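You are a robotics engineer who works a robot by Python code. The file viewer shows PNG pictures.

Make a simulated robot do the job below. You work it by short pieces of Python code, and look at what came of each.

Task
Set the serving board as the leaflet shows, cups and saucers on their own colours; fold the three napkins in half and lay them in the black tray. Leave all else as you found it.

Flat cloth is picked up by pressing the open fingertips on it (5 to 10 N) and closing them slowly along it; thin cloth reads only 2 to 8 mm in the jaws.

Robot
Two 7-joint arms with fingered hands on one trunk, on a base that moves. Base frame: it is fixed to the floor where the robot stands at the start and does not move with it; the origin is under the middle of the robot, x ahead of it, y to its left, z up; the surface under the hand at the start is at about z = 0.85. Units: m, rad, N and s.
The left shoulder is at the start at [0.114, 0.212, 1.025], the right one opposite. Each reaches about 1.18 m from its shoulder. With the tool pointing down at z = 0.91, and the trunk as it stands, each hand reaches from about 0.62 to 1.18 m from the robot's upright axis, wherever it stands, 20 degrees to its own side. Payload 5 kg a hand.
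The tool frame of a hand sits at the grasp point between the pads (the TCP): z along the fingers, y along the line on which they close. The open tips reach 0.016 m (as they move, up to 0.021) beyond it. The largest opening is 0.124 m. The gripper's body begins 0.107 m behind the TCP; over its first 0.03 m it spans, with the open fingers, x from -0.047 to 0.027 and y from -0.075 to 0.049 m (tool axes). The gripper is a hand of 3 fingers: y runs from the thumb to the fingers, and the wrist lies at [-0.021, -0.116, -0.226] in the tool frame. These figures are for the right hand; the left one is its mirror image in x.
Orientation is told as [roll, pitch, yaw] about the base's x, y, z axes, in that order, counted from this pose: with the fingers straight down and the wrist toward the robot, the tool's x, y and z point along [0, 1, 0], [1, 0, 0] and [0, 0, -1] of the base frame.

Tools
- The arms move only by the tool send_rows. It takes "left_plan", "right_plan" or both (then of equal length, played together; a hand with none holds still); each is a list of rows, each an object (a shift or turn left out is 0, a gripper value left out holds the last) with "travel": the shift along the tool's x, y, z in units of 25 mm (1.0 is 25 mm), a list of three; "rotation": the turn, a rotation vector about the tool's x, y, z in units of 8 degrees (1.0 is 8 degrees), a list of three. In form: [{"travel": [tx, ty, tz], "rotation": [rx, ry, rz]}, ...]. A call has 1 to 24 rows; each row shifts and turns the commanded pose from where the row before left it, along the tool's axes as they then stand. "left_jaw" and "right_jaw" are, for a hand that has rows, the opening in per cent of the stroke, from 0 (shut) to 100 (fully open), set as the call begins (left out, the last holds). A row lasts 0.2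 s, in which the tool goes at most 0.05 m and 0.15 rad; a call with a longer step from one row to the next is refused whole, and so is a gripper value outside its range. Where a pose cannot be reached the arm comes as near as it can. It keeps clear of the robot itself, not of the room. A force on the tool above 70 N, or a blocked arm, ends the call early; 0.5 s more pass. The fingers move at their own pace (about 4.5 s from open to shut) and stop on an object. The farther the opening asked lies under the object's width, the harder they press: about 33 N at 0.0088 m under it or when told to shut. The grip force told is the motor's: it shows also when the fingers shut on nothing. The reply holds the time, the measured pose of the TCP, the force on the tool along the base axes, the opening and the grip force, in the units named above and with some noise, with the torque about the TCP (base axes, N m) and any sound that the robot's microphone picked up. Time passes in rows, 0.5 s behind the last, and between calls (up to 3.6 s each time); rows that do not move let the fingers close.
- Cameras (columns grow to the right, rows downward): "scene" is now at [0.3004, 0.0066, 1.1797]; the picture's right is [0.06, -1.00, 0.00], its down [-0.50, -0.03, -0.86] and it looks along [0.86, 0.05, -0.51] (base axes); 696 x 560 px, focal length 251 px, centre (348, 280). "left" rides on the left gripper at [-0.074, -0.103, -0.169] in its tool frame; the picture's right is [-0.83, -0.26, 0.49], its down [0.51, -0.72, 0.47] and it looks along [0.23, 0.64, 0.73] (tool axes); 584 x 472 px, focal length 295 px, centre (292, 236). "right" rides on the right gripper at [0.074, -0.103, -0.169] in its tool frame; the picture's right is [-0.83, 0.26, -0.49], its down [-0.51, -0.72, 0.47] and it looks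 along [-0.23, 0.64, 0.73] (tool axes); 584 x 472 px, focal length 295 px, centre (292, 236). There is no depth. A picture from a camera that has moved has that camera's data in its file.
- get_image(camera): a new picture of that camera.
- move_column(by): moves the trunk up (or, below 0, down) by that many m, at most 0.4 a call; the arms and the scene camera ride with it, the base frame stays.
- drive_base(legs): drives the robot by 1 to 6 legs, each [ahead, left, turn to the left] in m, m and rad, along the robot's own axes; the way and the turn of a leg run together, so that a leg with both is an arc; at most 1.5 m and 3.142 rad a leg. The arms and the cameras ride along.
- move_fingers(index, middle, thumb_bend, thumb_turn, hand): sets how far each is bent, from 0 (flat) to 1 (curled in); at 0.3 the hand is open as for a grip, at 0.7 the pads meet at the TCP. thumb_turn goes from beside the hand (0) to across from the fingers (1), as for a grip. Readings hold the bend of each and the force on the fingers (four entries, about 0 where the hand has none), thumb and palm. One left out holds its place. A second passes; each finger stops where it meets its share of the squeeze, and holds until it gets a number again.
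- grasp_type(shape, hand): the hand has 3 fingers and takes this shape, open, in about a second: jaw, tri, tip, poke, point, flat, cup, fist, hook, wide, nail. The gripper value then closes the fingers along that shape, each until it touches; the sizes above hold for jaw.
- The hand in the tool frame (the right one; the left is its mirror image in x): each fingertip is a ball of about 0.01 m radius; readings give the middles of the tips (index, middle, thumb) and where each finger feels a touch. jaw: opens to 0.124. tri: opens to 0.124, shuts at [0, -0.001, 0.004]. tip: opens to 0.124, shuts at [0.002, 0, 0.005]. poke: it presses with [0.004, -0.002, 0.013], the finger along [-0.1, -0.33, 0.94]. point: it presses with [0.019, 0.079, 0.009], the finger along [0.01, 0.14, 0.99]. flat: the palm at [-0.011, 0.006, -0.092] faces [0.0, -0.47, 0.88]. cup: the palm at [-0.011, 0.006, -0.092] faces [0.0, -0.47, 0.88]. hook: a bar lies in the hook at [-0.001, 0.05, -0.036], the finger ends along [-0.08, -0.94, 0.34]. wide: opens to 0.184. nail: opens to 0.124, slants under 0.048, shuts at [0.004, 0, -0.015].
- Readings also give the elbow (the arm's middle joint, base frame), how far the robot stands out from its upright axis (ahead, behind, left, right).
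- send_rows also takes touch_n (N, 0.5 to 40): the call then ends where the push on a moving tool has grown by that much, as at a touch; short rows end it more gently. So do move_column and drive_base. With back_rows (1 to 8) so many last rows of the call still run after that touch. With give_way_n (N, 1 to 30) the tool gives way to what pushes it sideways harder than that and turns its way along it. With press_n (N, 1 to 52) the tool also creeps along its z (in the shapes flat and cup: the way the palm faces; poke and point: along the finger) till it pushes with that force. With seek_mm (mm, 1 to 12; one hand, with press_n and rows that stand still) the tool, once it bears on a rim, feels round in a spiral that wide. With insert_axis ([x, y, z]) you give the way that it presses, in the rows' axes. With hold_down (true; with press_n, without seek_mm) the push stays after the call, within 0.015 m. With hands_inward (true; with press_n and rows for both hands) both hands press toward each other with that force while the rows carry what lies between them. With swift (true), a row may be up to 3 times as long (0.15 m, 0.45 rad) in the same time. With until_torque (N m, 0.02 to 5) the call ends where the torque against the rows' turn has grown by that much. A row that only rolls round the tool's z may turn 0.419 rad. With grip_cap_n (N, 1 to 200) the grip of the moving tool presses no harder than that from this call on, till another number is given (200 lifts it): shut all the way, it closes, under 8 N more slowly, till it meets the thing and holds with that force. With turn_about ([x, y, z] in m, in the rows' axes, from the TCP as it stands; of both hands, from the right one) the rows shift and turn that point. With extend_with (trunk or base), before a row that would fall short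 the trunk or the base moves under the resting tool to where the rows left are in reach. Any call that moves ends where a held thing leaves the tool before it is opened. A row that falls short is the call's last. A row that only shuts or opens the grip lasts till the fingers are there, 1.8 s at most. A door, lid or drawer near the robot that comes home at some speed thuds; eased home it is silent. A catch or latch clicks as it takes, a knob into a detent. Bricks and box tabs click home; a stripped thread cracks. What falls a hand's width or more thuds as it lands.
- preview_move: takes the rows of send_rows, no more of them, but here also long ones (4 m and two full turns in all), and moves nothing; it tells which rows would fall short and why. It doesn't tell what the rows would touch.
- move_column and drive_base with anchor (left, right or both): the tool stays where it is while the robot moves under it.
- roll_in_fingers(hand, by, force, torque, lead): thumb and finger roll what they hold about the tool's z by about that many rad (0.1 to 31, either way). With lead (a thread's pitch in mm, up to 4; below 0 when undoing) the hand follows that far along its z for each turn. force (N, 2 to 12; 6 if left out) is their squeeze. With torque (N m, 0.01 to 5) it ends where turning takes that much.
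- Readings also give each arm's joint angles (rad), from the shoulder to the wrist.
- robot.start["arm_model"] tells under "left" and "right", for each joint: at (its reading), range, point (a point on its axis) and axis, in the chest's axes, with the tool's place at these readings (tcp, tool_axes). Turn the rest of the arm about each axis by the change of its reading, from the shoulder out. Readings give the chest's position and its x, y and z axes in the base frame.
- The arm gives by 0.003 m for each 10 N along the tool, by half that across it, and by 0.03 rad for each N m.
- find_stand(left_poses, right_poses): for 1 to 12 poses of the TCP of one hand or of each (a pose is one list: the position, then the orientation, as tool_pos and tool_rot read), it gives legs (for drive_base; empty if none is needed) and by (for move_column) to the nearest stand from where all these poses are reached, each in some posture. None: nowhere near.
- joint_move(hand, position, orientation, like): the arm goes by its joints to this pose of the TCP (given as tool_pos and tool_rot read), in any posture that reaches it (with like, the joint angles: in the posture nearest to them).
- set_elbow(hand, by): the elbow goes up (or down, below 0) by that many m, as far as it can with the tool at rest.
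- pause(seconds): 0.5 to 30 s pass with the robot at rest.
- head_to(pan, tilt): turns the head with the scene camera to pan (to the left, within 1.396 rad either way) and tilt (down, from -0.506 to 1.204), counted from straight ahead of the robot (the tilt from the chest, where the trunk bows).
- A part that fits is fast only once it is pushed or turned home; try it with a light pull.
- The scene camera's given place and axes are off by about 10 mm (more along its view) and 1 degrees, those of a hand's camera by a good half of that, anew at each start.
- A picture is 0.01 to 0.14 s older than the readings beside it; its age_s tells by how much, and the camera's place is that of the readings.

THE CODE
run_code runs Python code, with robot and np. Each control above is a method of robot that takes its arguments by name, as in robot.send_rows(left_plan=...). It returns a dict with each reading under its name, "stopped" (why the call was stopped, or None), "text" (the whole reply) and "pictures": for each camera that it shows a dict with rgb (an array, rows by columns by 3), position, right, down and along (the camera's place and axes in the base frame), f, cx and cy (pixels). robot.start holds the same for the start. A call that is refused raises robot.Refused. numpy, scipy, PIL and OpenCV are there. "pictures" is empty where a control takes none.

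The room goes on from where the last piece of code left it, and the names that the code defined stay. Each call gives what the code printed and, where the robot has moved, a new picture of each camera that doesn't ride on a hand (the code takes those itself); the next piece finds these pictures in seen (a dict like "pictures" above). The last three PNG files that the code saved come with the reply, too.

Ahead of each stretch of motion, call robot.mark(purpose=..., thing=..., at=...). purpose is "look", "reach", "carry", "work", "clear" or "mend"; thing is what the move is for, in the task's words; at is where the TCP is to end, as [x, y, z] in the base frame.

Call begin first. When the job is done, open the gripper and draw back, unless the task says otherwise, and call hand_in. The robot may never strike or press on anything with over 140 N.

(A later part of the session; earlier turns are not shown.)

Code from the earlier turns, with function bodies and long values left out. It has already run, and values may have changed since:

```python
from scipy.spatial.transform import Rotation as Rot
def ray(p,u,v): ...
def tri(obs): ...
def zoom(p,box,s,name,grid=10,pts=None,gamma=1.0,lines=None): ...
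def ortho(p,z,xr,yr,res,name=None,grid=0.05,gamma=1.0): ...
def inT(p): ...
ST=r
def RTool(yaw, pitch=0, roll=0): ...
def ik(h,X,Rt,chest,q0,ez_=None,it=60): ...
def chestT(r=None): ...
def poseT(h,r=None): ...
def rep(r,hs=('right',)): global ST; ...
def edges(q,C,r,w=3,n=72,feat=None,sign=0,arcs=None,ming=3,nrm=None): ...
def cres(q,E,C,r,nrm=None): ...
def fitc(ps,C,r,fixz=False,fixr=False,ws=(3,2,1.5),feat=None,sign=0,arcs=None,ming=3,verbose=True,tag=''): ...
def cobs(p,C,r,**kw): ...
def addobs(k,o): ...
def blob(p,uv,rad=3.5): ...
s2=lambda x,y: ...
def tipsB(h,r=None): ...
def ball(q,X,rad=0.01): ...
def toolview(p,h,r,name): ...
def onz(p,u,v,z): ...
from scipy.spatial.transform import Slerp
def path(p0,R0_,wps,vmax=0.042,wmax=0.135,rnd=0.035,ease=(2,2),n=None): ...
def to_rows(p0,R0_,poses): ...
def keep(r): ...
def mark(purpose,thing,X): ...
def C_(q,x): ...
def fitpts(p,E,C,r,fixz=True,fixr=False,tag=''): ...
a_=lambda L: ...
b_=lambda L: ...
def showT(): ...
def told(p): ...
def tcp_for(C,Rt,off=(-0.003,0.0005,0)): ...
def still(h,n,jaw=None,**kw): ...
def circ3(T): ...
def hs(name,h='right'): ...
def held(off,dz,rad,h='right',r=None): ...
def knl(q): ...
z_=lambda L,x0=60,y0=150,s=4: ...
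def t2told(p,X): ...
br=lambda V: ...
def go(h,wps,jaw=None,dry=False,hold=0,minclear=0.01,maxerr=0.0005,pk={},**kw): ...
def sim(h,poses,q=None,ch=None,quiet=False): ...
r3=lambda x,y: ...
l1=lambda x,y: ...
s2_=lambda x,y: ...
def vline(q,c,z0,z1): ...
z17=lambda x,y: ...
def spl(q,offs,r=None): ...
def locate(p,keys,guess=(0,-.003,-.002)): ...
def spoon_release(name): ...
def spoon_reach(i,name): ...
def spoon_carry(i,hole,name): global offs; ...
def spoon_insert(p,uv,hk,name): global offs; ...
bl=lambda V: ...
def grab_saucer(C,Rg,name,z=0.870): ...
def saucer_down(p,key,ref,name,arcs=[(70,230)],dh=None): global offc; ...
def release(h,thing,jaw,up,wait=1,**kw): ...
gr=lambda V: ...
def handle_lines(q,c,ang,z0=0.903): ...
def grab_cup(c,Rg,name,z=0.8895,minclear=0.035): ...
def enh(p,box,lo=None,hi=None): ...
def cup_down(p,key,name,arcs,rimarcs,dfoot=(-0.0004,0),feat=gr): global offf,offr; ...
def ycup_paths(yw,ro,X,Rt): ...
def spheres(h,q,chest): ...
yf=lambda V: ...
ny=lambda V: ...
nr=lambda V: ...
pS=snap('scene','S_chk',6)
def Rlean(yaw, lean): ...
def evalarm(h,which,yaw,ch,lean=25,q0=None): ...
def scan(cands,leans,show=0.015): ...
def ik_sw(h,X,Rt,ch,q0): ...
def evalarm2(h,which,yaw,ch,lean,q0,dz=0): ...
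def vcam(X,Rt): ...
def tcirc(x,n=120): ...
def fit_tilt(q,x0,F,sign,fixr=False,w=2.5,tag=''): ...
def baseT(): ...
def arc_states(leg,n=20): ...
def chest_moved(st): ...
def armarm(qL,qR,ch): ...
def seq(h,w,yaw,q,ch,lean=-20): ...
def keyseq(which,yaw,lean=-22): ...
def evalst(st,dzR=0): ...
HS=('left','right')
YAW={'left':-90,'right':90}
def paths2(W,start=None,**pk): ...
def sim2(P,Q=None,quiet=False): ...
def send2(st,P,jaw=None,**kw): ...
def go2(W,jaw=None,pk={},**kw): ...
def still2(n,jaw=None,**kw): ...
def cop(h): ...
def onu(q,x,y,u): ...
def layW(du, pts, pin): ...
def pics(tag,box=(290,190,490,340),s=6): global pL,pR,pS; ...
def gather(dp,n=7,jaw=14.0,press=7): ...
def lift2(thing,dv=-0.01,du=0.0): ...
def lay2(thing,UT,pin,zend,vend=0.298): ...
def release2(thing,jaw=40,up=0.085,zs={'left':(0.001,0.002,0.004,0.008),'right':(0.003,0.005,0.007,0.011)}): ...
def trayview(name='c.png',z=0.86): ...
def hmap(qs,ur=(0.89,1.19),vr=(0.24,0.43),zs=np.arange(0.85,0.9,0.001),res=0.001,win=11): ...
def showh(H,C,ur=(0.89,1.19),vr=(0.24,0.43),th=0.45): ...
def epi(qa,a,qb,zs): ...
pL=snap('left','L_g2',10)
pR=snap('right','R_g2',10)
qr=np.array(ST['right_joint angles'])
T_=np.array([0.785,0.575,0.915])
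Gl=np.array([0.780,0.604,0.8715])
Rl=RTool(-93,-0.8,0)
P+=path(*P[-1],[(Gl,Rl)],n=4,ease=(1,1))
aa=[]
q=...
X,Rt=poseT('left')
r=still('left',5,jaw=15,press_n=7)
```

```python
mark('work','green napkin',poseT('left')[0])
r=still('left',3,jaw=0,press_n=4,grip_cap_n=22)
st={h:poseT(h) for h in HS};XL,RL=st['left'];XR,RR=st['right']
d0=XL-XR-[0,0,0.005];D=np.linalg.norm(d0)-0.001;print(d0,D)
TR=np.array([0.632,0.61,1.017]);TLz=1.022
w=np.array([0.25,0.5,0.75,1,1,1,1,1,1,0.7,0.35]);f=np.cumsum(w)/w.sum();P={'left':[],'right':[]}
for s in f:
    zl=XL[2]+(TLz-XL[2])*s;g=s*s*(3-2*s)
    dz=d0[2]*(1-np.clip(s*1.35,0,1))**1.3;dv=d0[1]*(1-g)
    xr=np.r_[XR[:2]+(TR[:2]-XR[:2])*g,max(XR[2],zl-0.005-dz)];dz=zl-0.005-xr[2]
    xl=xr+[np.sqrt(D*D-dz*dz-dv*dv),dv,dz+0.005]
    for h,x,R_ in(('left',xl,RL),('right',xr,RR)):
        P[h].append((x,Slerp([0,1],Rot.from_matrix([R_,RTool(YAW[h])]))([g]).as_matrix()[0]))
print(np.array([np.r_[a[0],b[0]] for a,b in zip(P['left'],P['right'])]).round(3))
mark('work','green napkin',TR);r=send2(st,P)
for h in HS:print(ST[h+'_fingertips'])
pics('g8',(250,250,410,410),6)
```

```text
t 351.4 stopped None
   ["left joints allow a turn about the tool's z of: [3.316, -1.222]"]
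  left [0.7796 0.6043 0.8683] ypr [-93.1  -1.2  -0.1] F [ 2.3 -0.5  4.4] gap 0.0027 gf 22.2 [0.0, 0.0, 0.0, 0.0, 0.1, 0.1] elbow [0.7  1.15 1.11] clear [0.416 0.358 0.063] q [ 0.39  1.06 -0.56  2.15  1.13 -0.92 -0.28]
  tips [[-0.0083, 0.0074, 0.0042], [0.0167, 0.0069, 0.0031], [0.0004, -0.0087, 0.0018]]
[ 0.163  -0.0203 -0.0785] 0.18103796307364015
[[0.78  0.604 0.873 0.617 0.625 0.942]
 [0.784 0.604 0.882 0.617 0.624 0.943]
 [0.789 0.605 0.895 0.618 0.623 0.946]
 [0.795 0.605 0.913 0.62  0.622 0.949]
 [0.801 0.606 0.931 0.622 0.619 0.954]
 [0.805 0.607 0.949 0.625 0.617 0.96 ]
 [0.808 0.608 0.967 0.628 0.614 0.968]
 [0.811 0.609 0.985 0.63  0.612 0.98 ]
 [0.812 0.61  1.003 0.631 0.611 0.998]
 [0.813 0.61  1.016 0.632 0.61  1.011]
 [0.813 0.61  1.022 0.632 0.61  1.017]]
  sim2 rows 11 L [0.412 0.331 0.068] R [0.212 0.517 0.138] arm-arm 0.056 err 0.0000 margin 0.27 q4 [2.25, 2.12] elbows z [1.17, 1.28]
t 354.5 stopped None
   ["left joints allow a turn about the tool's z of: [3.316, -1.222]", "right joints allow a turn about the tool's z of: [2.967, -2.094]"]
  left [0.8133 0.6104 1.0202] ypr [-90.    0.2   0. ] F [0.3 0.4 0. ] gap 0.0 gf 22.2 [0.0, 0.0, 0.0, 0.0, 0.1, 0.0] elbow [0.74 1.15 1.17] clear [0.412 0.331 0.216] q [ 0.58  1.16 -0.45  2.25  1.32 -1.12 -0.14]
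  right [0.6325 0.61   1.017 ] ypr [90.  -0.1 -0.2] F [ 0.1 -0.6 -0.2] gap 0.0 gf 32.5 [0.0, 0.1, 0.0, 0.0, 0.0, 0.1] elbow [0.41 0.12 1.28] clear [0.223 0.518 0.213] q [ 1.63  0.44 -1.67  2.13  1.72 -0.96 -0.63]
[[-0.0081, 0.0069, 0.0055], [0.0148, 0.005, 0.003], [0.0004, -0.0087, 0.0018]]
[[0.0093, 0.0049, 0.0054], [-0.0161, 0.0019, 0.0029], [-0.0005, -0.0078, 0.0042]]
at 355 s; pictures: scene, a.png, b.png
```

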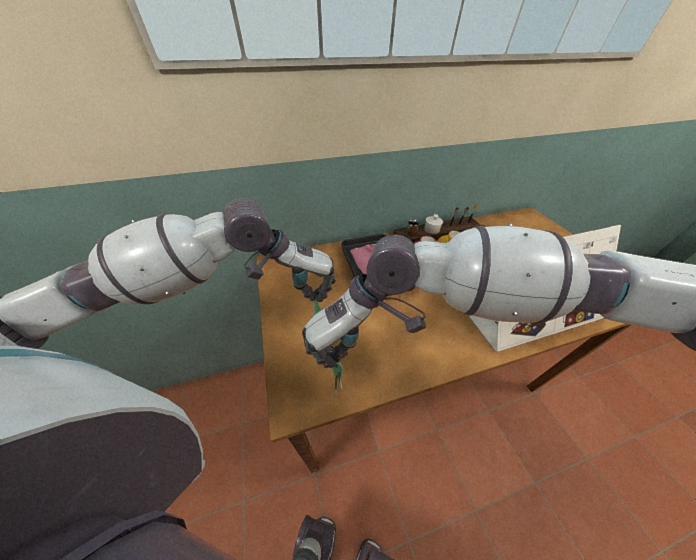

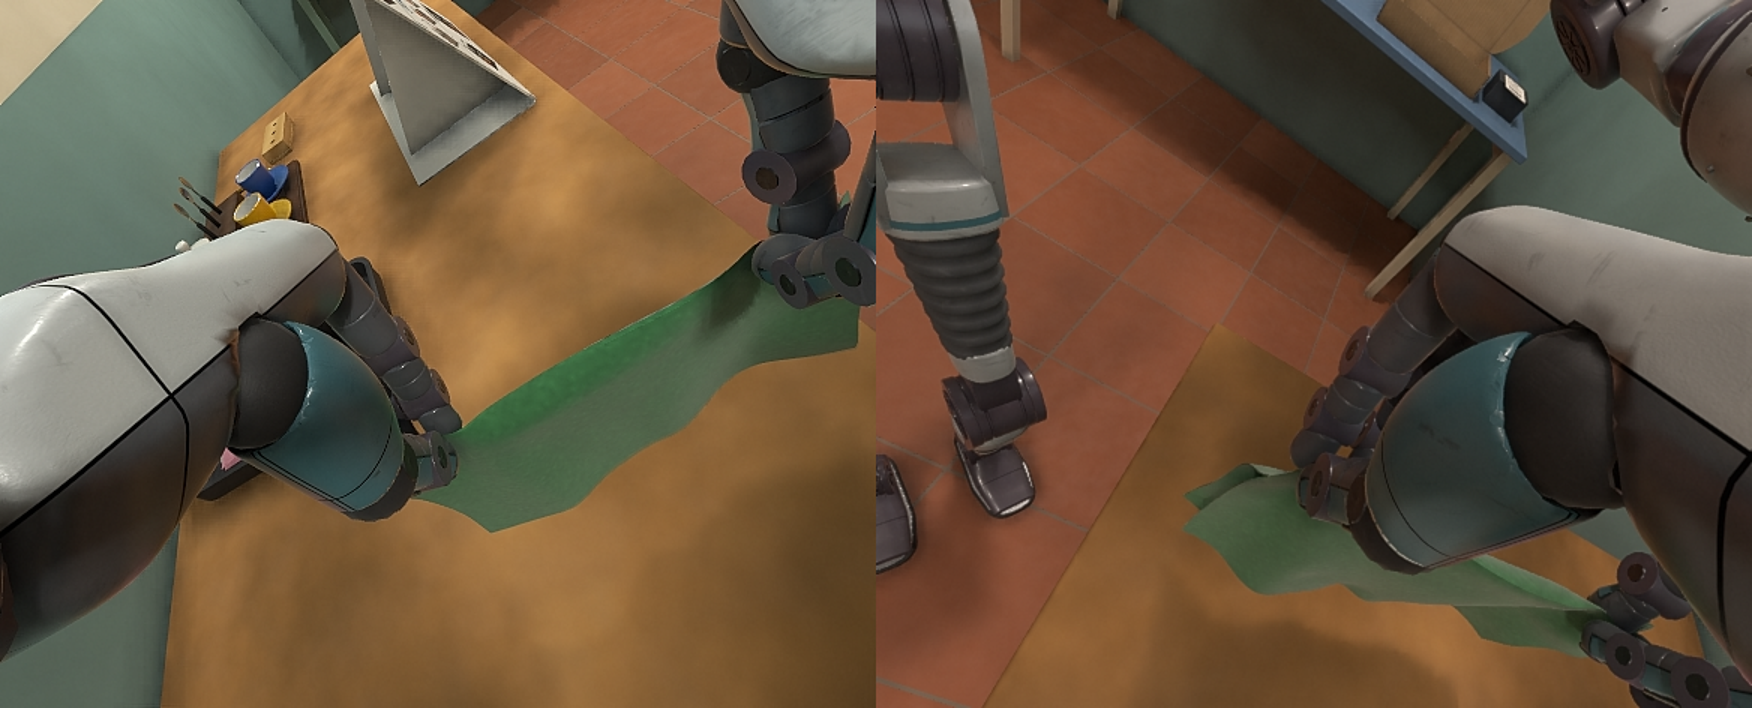

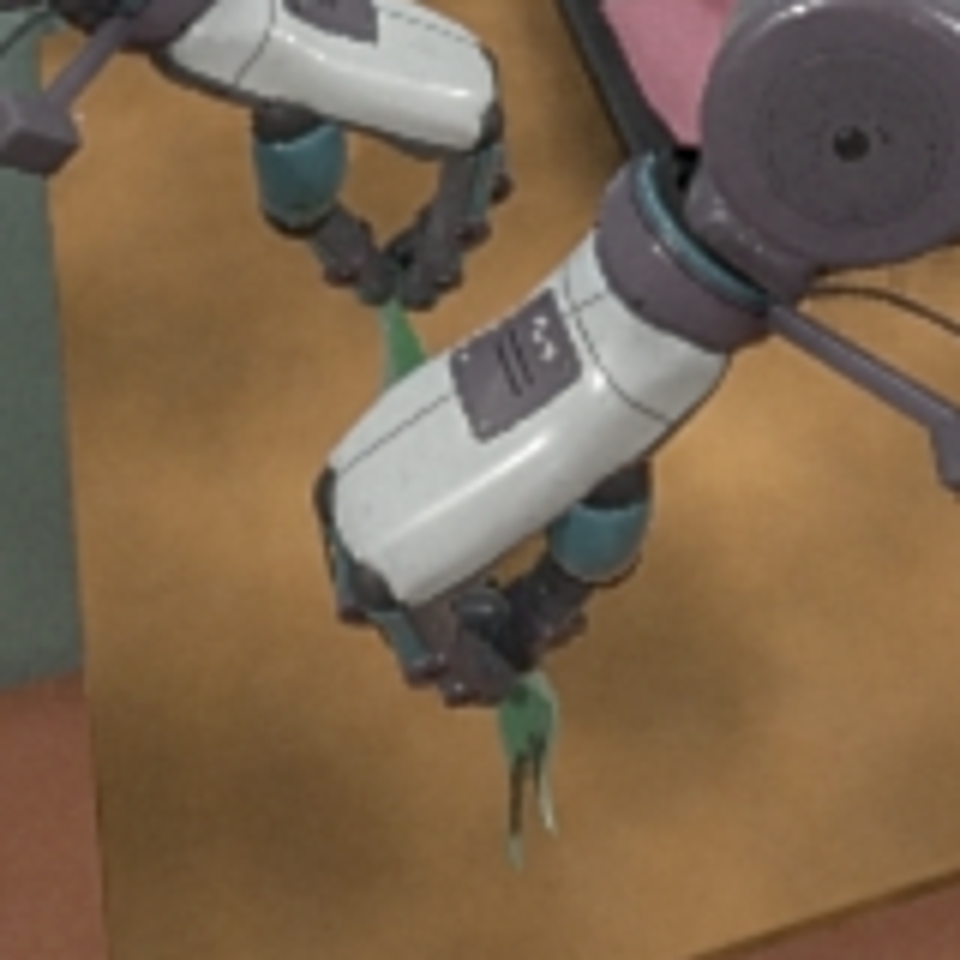

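```python
qL=told(pL);qR=told(pR);qS=inT(pS)
print('near left flap',tri([(qL,857/1.5,347/1.5),(qS,250+517/6,250+868/6),(qR,1184/1.5-584,496/1.5)]))
print('near right flap',tri([(qR,1184/1.5-584,528/1.5),(qS,250+553/6,250+838/6)]))
for v in(0.61,0.62):
    o,d=ray(qL,493/1.5,532/1.5);print('far left',(o+d*(v-o[1])/d[1]).round(3))
    o,d=ray(qR,1482/1.5-584,637/1.5);print('far right',(o+d*(v-0.01-o[1])/d[1]).round(3))
zoom(pR,(190,280,330,410),7,'a.png',grid=10,gamma=0.6);zoom(pS,(320,350,355,400),16,'b.png',grid=10,gamma=0.7);zoom(pR,(380,350,540,460),7,'c.png',grid=10,gamma=0.6)
```

```text
near left flap (array([0.5977, 0.614 , 0.8914]), [[-2.5, -0.5], [0.3, 0.7], [1.6, -1.3]])
near right flap (array([0.6066, 0.5965, 0.8896]), [[1.1, -0.1], [0.3, 0.3]])
far left [0.853 0.61  0.855]
far right [0.799 0.6   0.936]
far left [0.842 0.62  0.887]
far right [0.829 0.61  0.907]
at 355 s; pictures: a.png, b.png, c.png
```

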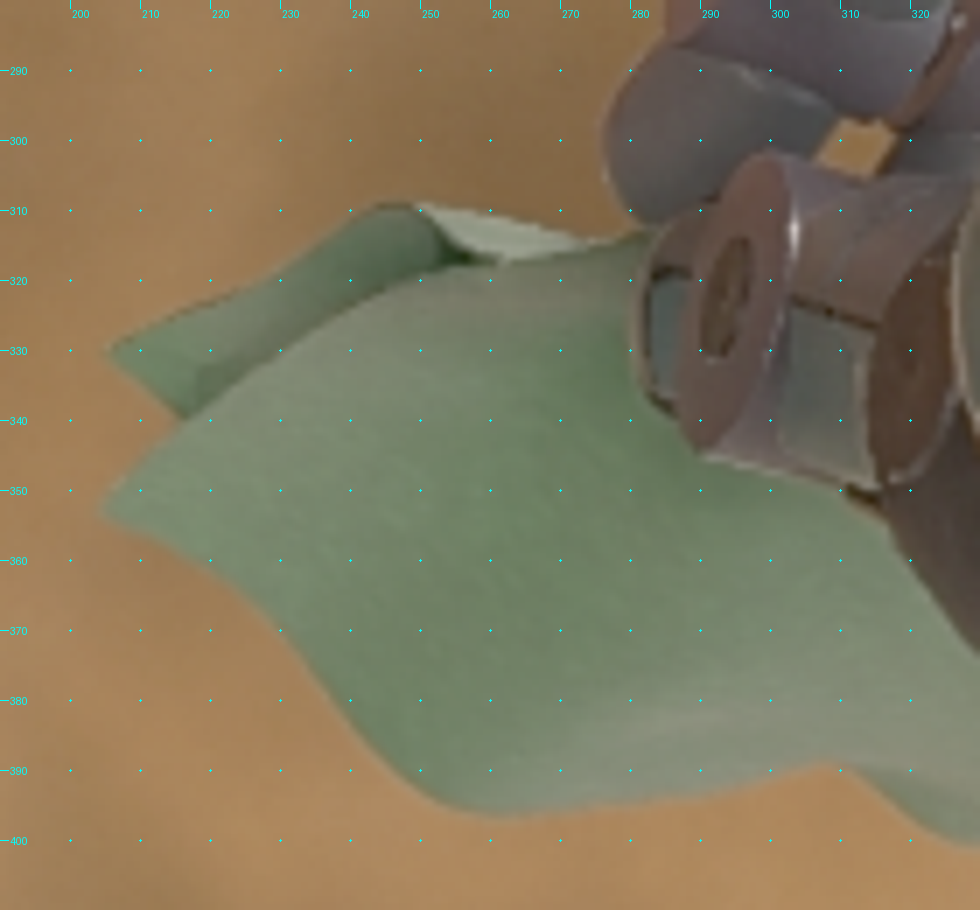

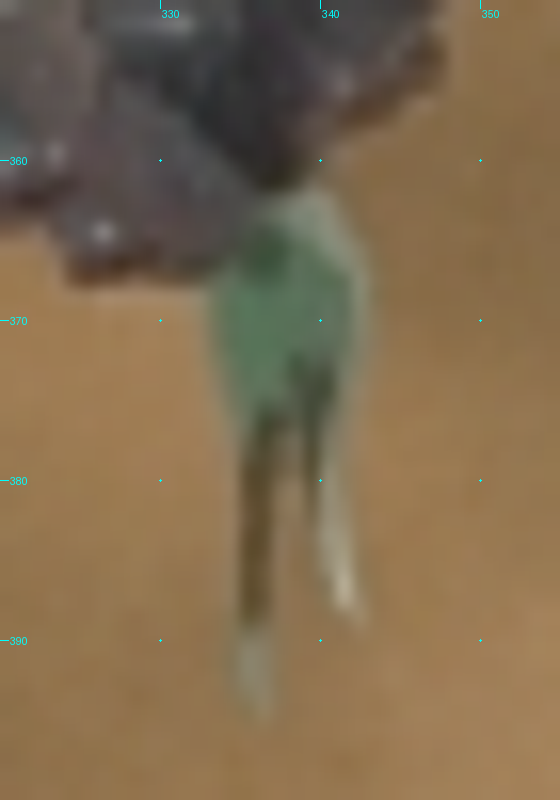

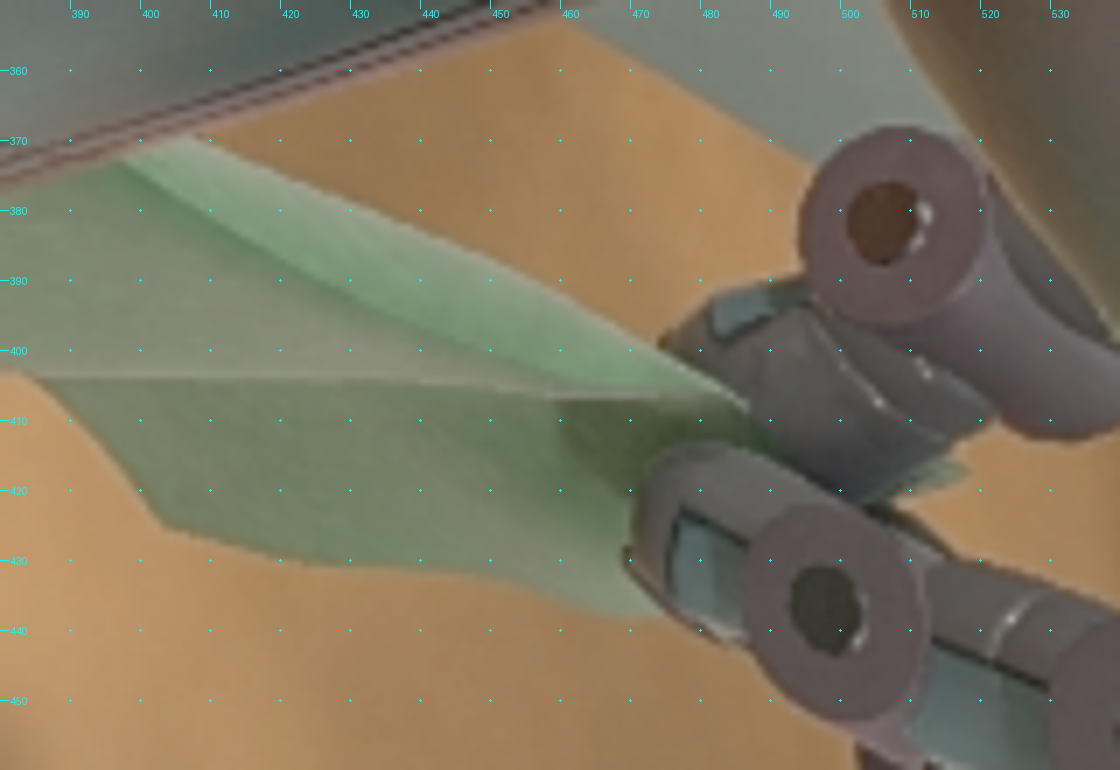

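```python
def lay2(thing,UT,pin,zend,vend,via):
    W1=layW(UT,[(0.495,1.017,0)],pin);W2=layW(UT,[(0.447,0.975,-4),(0.35,0.922,-12),(vend+0.014,zend+0.012,-13),(vend,zend,-14)],pin)
    st={h:poseT(h) for h in HS}
    Wa={h:[((st[h][0]+W1[h][0][0])/2+via,RTool(YAW[h])),W1[h][0],W2[h][0]] for h in HS}
    _,P1=paths2(Wa,vmax=0.03,ease=(3,1),rnd=0.06)
    _,P2=paths2({h:W2[h][1:] for h in HS},{h:P1[h][-1] for h in HS},vmax=0.019,ease=(0,3),rnd=0.02)
    P={h:P1[h]+P2[h] for h in HS};d=np.array([np.linalg.norm(a[0]-b[0]) for a,b in zip(P['left'],P['right'])]);print(len(P1['left']),len(P2['left']),d.min(),d.max())
    mark('carry',thing,W2['right'][-1][0])
    Q,c,aa,er=sim2(P);assert min(c['left'][0],c['right'][0])>0.015 and c['left'][1]>0.005 and aa>0.03 and er<5e-4
    rows={h:to_rows(*st[h],P[h]) for h in HS};n=len(rows['left']);k=max(0,n-24)
    for a,b in((0,k),(k,n)):
        if b>a:
            r=robot.send_rows(left_plan=rows['left'][a:b],right_plan=rows['right'][a:b])
            if r['stopped']:break
    rep(r,HS)
    for h in HS:print(ST[h+'_fingertips'])
    return r
UTg={'right':0.951,'left':1.1315};ping={'right':(0.001,-0.004),'left':(0.001,0)}
W1=layW(UTg,[(0.495,1.017,0)],ping);W2=layW(UTg,[(0.447,0.975,-4),(0.35,0.922,-12),(0.319,0.903,-13),(0.305,0.891,-14)],ping)
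st={h:poseT(h) for h in HS}
_,P1=paths2({h:[((st[h][0]+W1[h][0][0])/2+[0.03,0.025,0.005],RTool(YAW[h])),W1[h][0],W2[h][0]] for h in HS},vmax=0.036,ease=(2,1),rnd=0.06)
_,P2=paths2({h:W2[h][1:] for h in HS},{h:P1[h][-1] for h in HS},vmax=0.02,ease=(0,2),rnd=0.02)
P={h:P1[h]+P2[h] for h in HS};d=np.array([np.linalg.norm(a[0]-b[0]) for a,b in zip(P['left'],P['right'])]);print(len(P1['left']),len(P2['left']),d.min(),d.max())
print(np.array([a[0] for a in P['right']]).round(3));sim2(P);
```

```text
13 10 0.18054431588947906 0.18080588481377438
[[0.644 0.608 1.017]
 [0.667 0.604 1.018]
 [0.701 0.598 1.018]
 [0.735 0.593 1.019]
 [0.769 0.587 1.019]
 [0.802 0.579 1.019]
 [0.835 0.567 1.019]
 [0.865 0.55  1.018]
 [0.894 0.532 1.016]
 [0.922 0.512 1.013]
 [0.944 0.488 1.003]
 [0.95  0.461 0.982]
 [0.951 0.448 0.971]
 [0.951 0.432 0.962]
 [0.951 0.416 0.953]
 [0.951 0.4   0.945]
 [0.951 0.384 0.936]
 [0.951 0.367 0.927]
 [0.951 0.351 0.918]
 [0.951 0.336 0.909]
 [0.951 0.32  0.898]
 [0.951 0.311 0.891]
 [0.951 0.306 0.887]]
  sim2 rows 23 L [0.404 0.021 0.073] R [0.05  0.217 0.073] arm-arm 0.098 err 0.0000 margin 0.29 q4 [0.72, 0.7] elbows z [1.12, 1.24]
at 355 s; pictures: none, as the robot has not moved
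```

```python
mark('carry','green napkin',P['right'][-1][0]);r=send2(st,P)
for h in HS:print(ST[h+'_fingertips'])
pics('g9')
```

```text
sim2 rows 23 L [0.404 0.021 0.073] R [0.05  0.217 0.073] arm-arm 0.098 err 0.0000 margin 0.29 q4 [0.72, 0.7] elbows z [1.12, 1.24]
t 360.4 stopped None
   ["left joints allow a turn about the tool's z of: [0.175, -1.222]", "right joints allow a turn about the tool's z of: [3.491, -0.349]"]
  left [1.132  0.3058 0.8915] ypr [-89.9 -14.    0.1] F [0.5 0.3 0.2] gap 0.0 gf 21.7 [0.0, 0.0, 0.0, 0.0, 0.1, 0.0] elbow [0.81 0.75 1.12] clear [0.403 0.028 0.073] q [ 1.18  0.34 -0.56  0.72  1.39 -1.02 -1.08]
  right [0.9506 0.3062 0.8865] ypr [90.3 14.   0.1] F [-0.6 -0.4 -0.2] gap 0.0 gf 33.1 [0.1, 0.1, 0.1, 0.0, 0.1, 0.1] elbow [0.54 0.27 1.24] clear [0.05  0.221 0.073] q [ 1.55  0.03 -1.61  0.69  1.86 -1.35 -1.62]
[[-0.0081, 0.0069, 0.0055], [0.0148, 0.005, 0.003], [0.0014, -0.0094, 0.0017]]
[[0.0095, 0.0062, 0.0052], [-0.0161, 0.0019, 0.0029], [-0.0002, -0.0067, 0.002]]
at 361 s; pictures: scene, a.png, b.png
```

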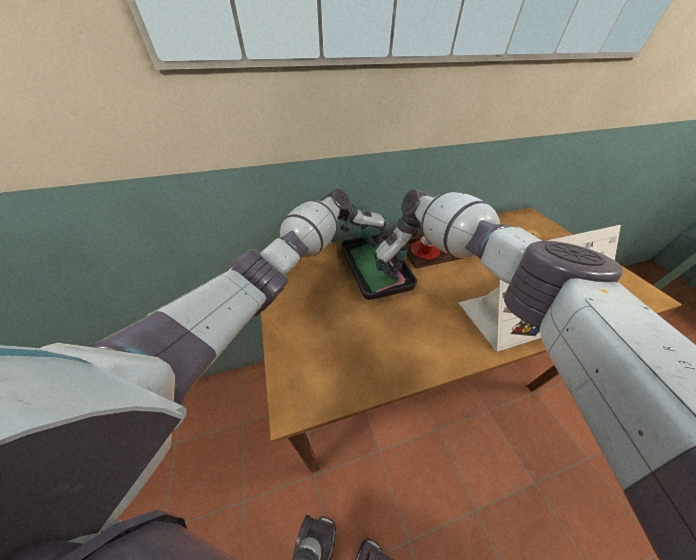

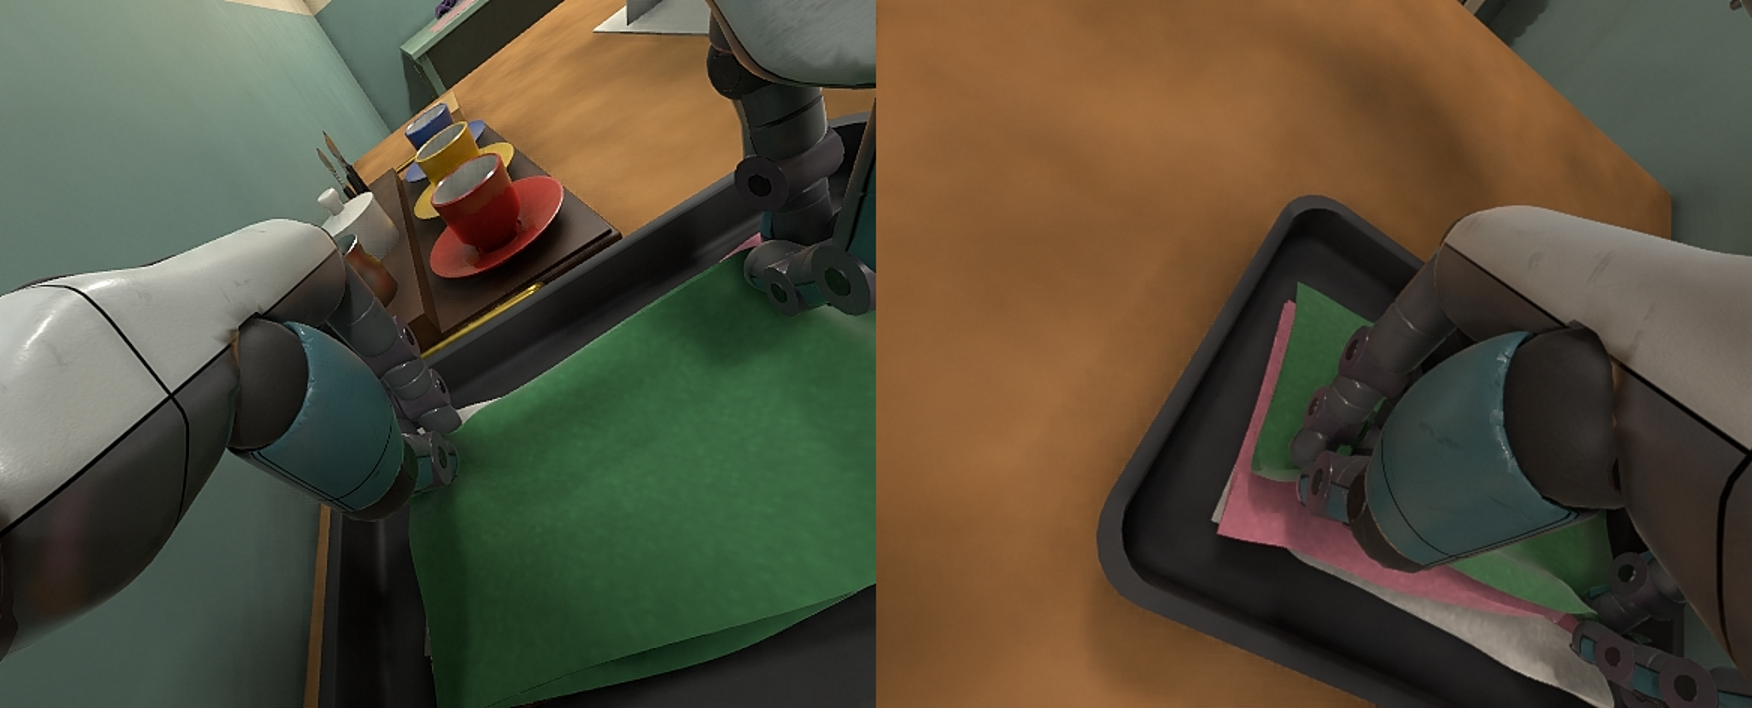

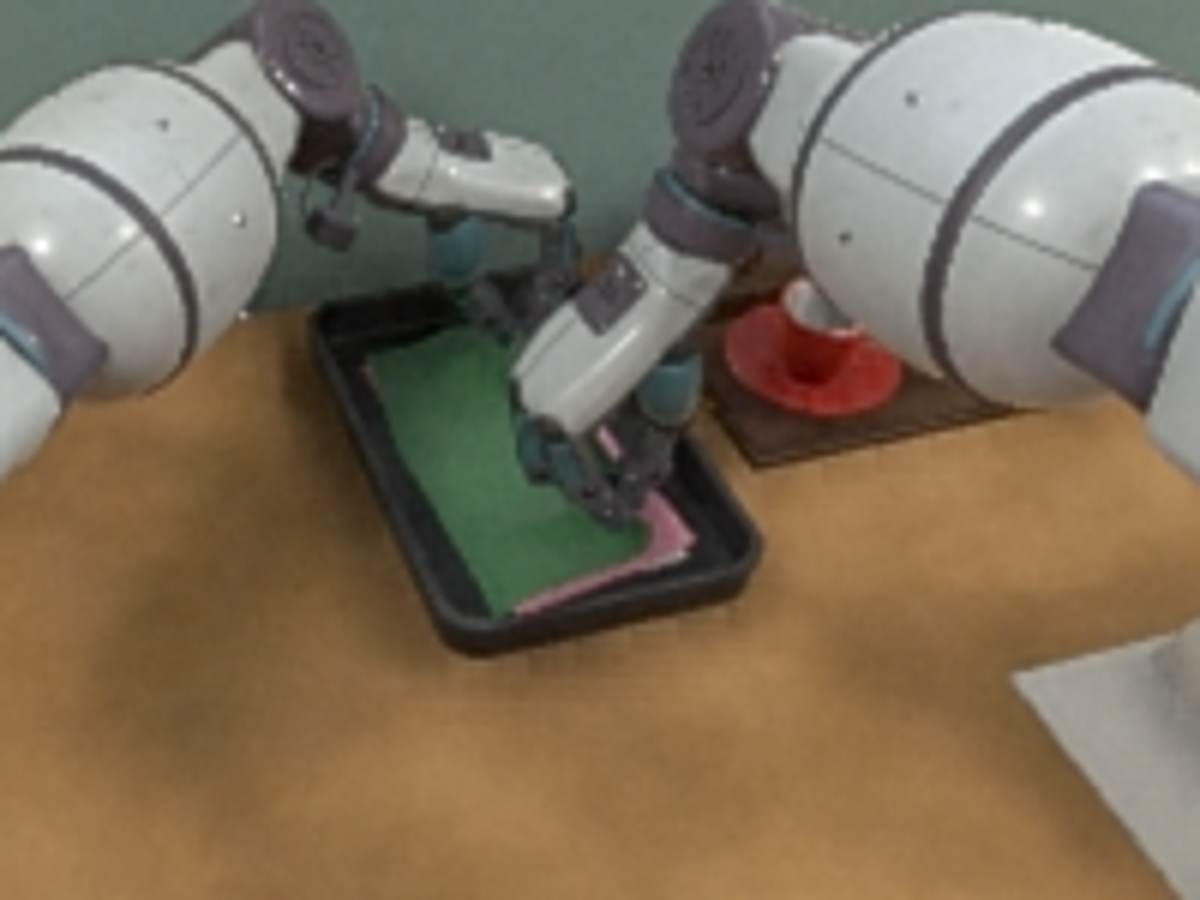

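```python
r=release2('green napkin',jaw=45,up=0.08,zs={'left':(0.001,0.002,0.004,0.008),'right':(0.001,0.002,0.004,0.008)});pics('g10');trayview()
```

```text
sim2 rows 10 L [0.394 0.022 0.074] R [0.05  0.221 0.073] arm-arm 0.098 err 0.0000 margin 0.43 q4 [0.91, 0.82] elbows z [1.14, 1.27]
t 363.2 stopped None
   ["left joints allow a turn about the tool's z of: [0.524, -1.222]", "right joints allow a turn about the tool's z of: [3.84, -0.524]"]
  left [1.1321 0.336  0.9705] ypr [-90.2  -8.2  -0.1] F [0.2 0.2 0.1] gap 0.0547 gf 0.1 [0.0, 0.1, 0.0, 0.1, 0.1, 0.1] elbow [0.83 0.78 1.14] clear [0.395 0.021 0.158] q [ 1.23  0.43 -0.62  0.91  1.33 -1.16 -0.86]
  right [0.9511 0.3357 0.9659] ypr [90.1  8.   0.2] F [-0.2 -0.5  0.3] gap 0.0543 gf 0.0 [0.0, 0.0, 0.1, 0.0, 0.0, 0.0] elbow [0.53 0.24 1.27] clear [0.076 0.221 0.157] q [ 1.61  0.08 -1.55  0.81  1.94 -1.41 -1.54]
at 363 s; pictures: scene, a.png, b.png, c.png
```

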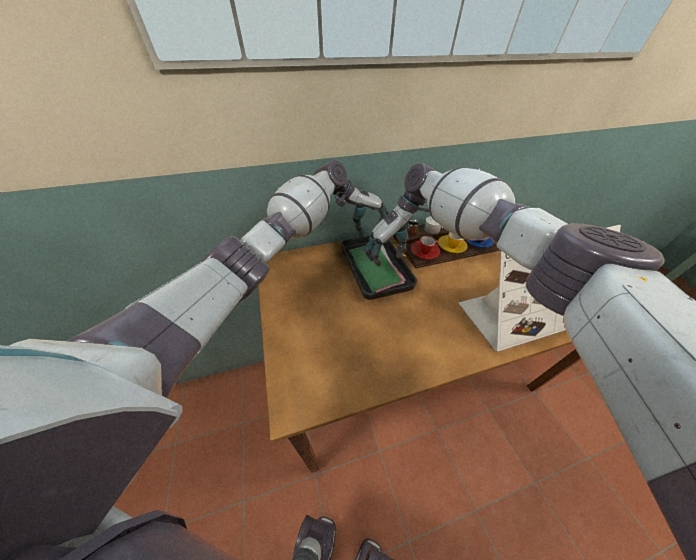

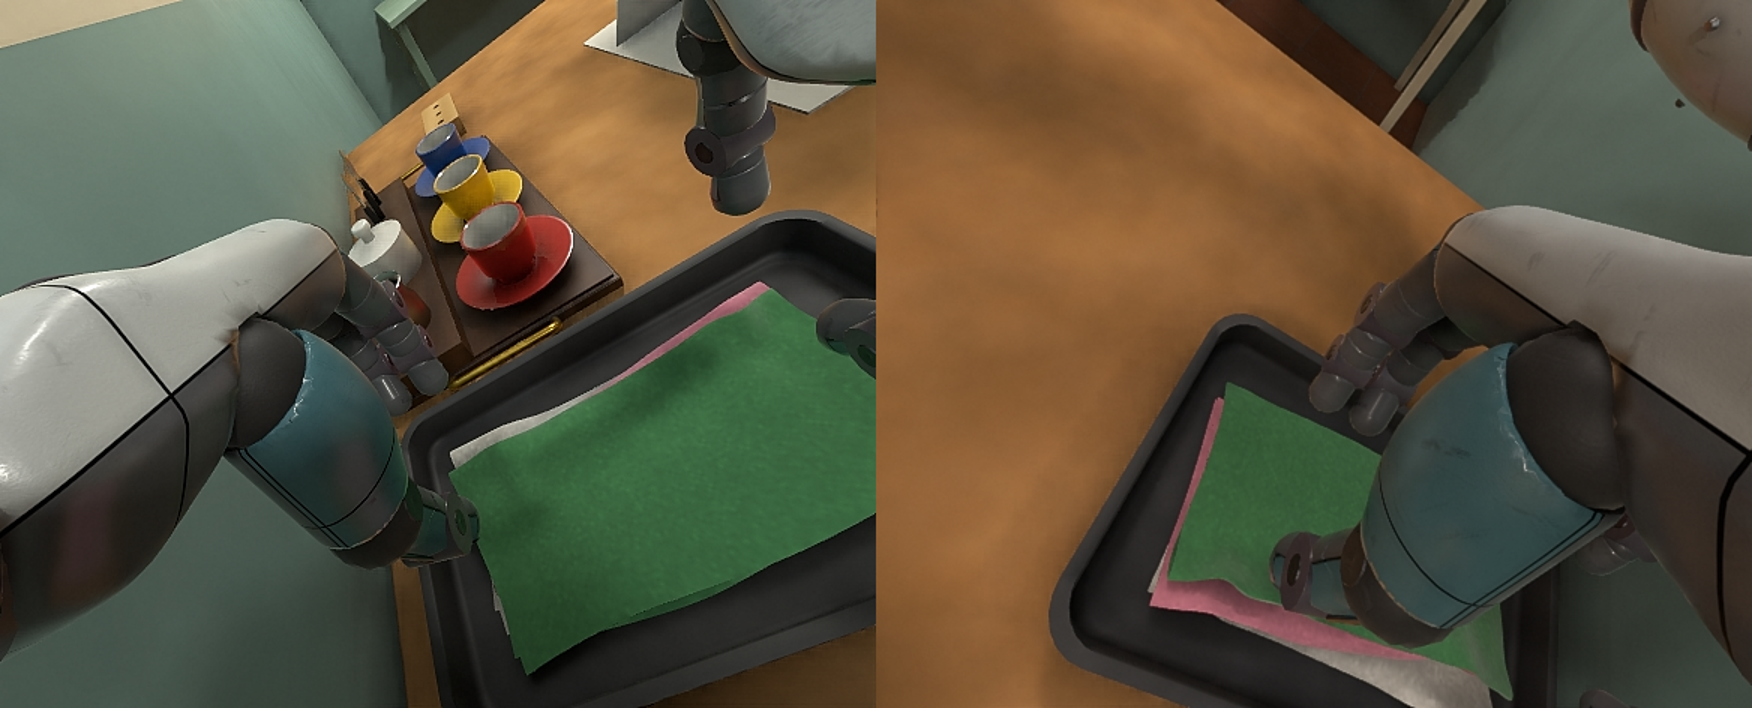

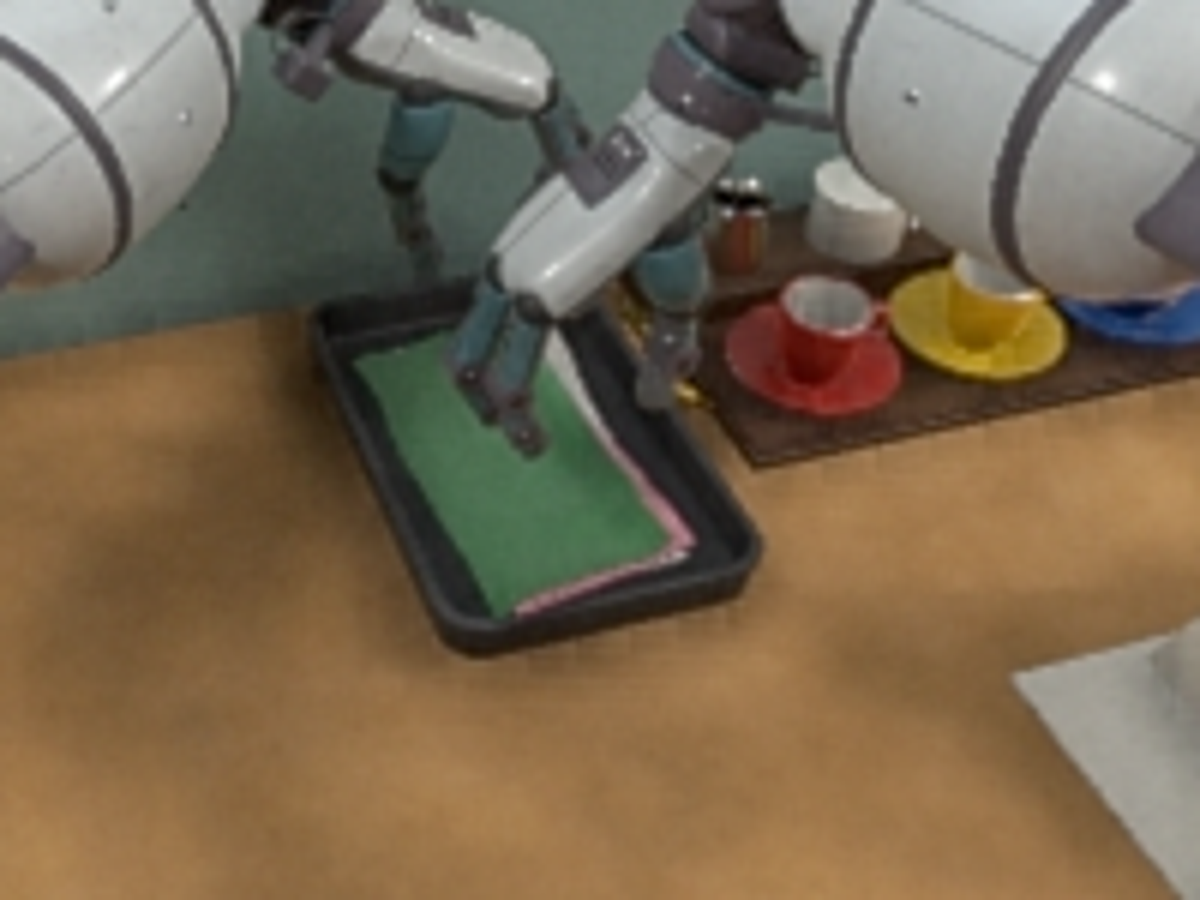

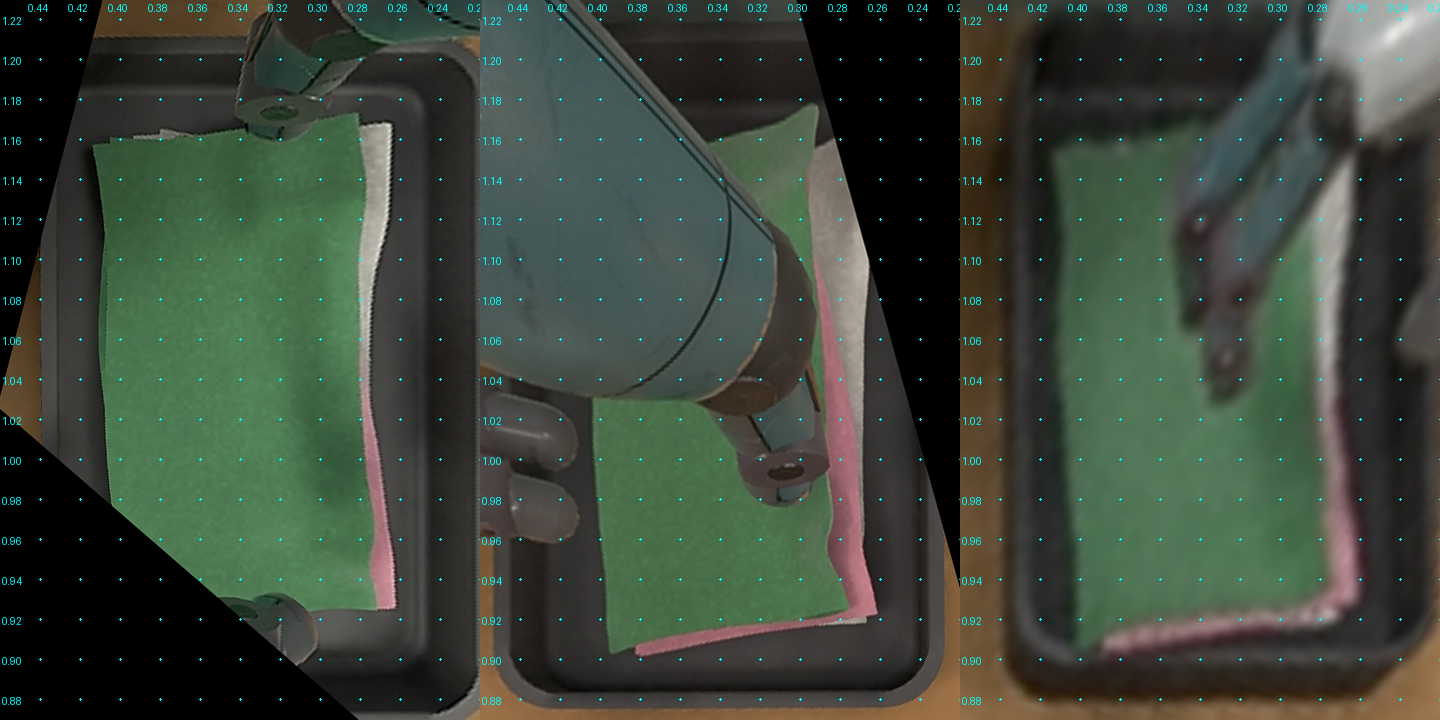

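```python
for h in HS: print(h, poseT(h)[0].round(3))
```

```text
left [1.132 0.336 0.97 ]
right [0.951 0.336 0.966]
at 363 s; pictures: none, as the robot has not moved
```

```python
Xc={'right':np.array([0.74,0.52,1.10]),'left':np.array([0.92,0.58,1.10])}
W={h:[(Xc[h],RTool(YAW[h],0,0))] for h in HS}
st,P=paths2(W)
Q,c,aa,er=sim2(P);print(len(P['left']),c,aa,er)
for h in HS:
    rows=to_rows(*st[h],P[h])
    print(h,len(rows))
try:
    print(robot.preview_move(left_plan=to_rows(*st['left'],P['left']),right_plan=to_rows(*st['right'],P['right']))['text'])
except Exception as e: print(e)
```

```text
sim2 rows 11 L [0.37  0.028 0.164] R [0.077 0.228 0.163] arm-arm 0.098 err 0.0000 margin 0.51 q4 [1.99, 1.83] elbows z [1.17, 1.31]
11 {'left': array([0.3702, 0.028 , 0.1638]), 'right': array([0.0767, 0.2276, 0.1628])} 0.09842404048823458 9.818089106250998e-06
left 11
right 11
every row is in reach
left fingertips at the last pose, as now bent (base frame): [[0.793, 0.702, 1.096], [0.817, 0.708, 1.096], [0.787, 0.779, 1.097]]
right fingertips at the last pose, as now bent (base frame): [[0.614, 0.686, 1.094], [0.637, 0.691, 1.094], [0.637, 0.612, 1.095]]
at 363 s; pictures: scene
```

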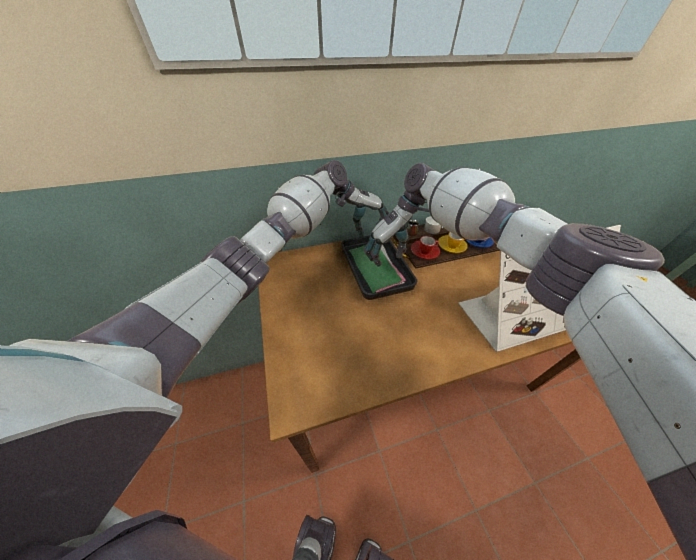

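```python
mark('clear','napkins in the black tray',Xc['right'])
r=go2(W,jaw=100)
print(r['stopped'])
for h in HS: print(h, poseT(h)[0].round(3))
pics('final',box=(320,180,540,345),s=6)
```

```text
sim2 rows 11 L [0.37  0.028 0.164] R [0.077 0.228 0.163] arm-arm 0.098 err 0.0000 margin 0.51 q4 [1.99, 1.83] elbows z [1.17, 1.31]
t 366.1 stopped None
   ["left joints allow a turn about the tool's z of: [2.967, -2.793]", "right joints allow a turn about the tool's z of: [3.316, -2.443]"]
  left [0.9195 0.5796 1.1003] ypr [-89.6  -0.2   0. ] F [0.5 0.1 0. ] gap 0.1175 gf 0.1 [0.0, 0.0, 0.0, 0.0, 0.0, 0.0] elbow [0.79 1.08 1.17] clear [0.415 0.226 0.231] q [ 0.87  1.03 -0.47  1.99  1.44 -1.33 -0.26]
  right [0.7402 0.5213 1.0993] ypr [89.6  0.1 -0.1] F [-0.4 -0.5 -0.4] gap 0.1222 gf 0.0 [0.0, 0.0, 0.0, 0.1, 0.0, 0.0] elbow [0.42 0.12 1.32] clear [0.2   0.416 0.296] q [ 1.7   0.43 -1.52  1.83  1.98 -1.16 -0.89]
None
left [0.919 0.58  1.1  ]
right [0.74  0.521 1.099]
at 372 s; pictures: scene, a.png, b.png
```

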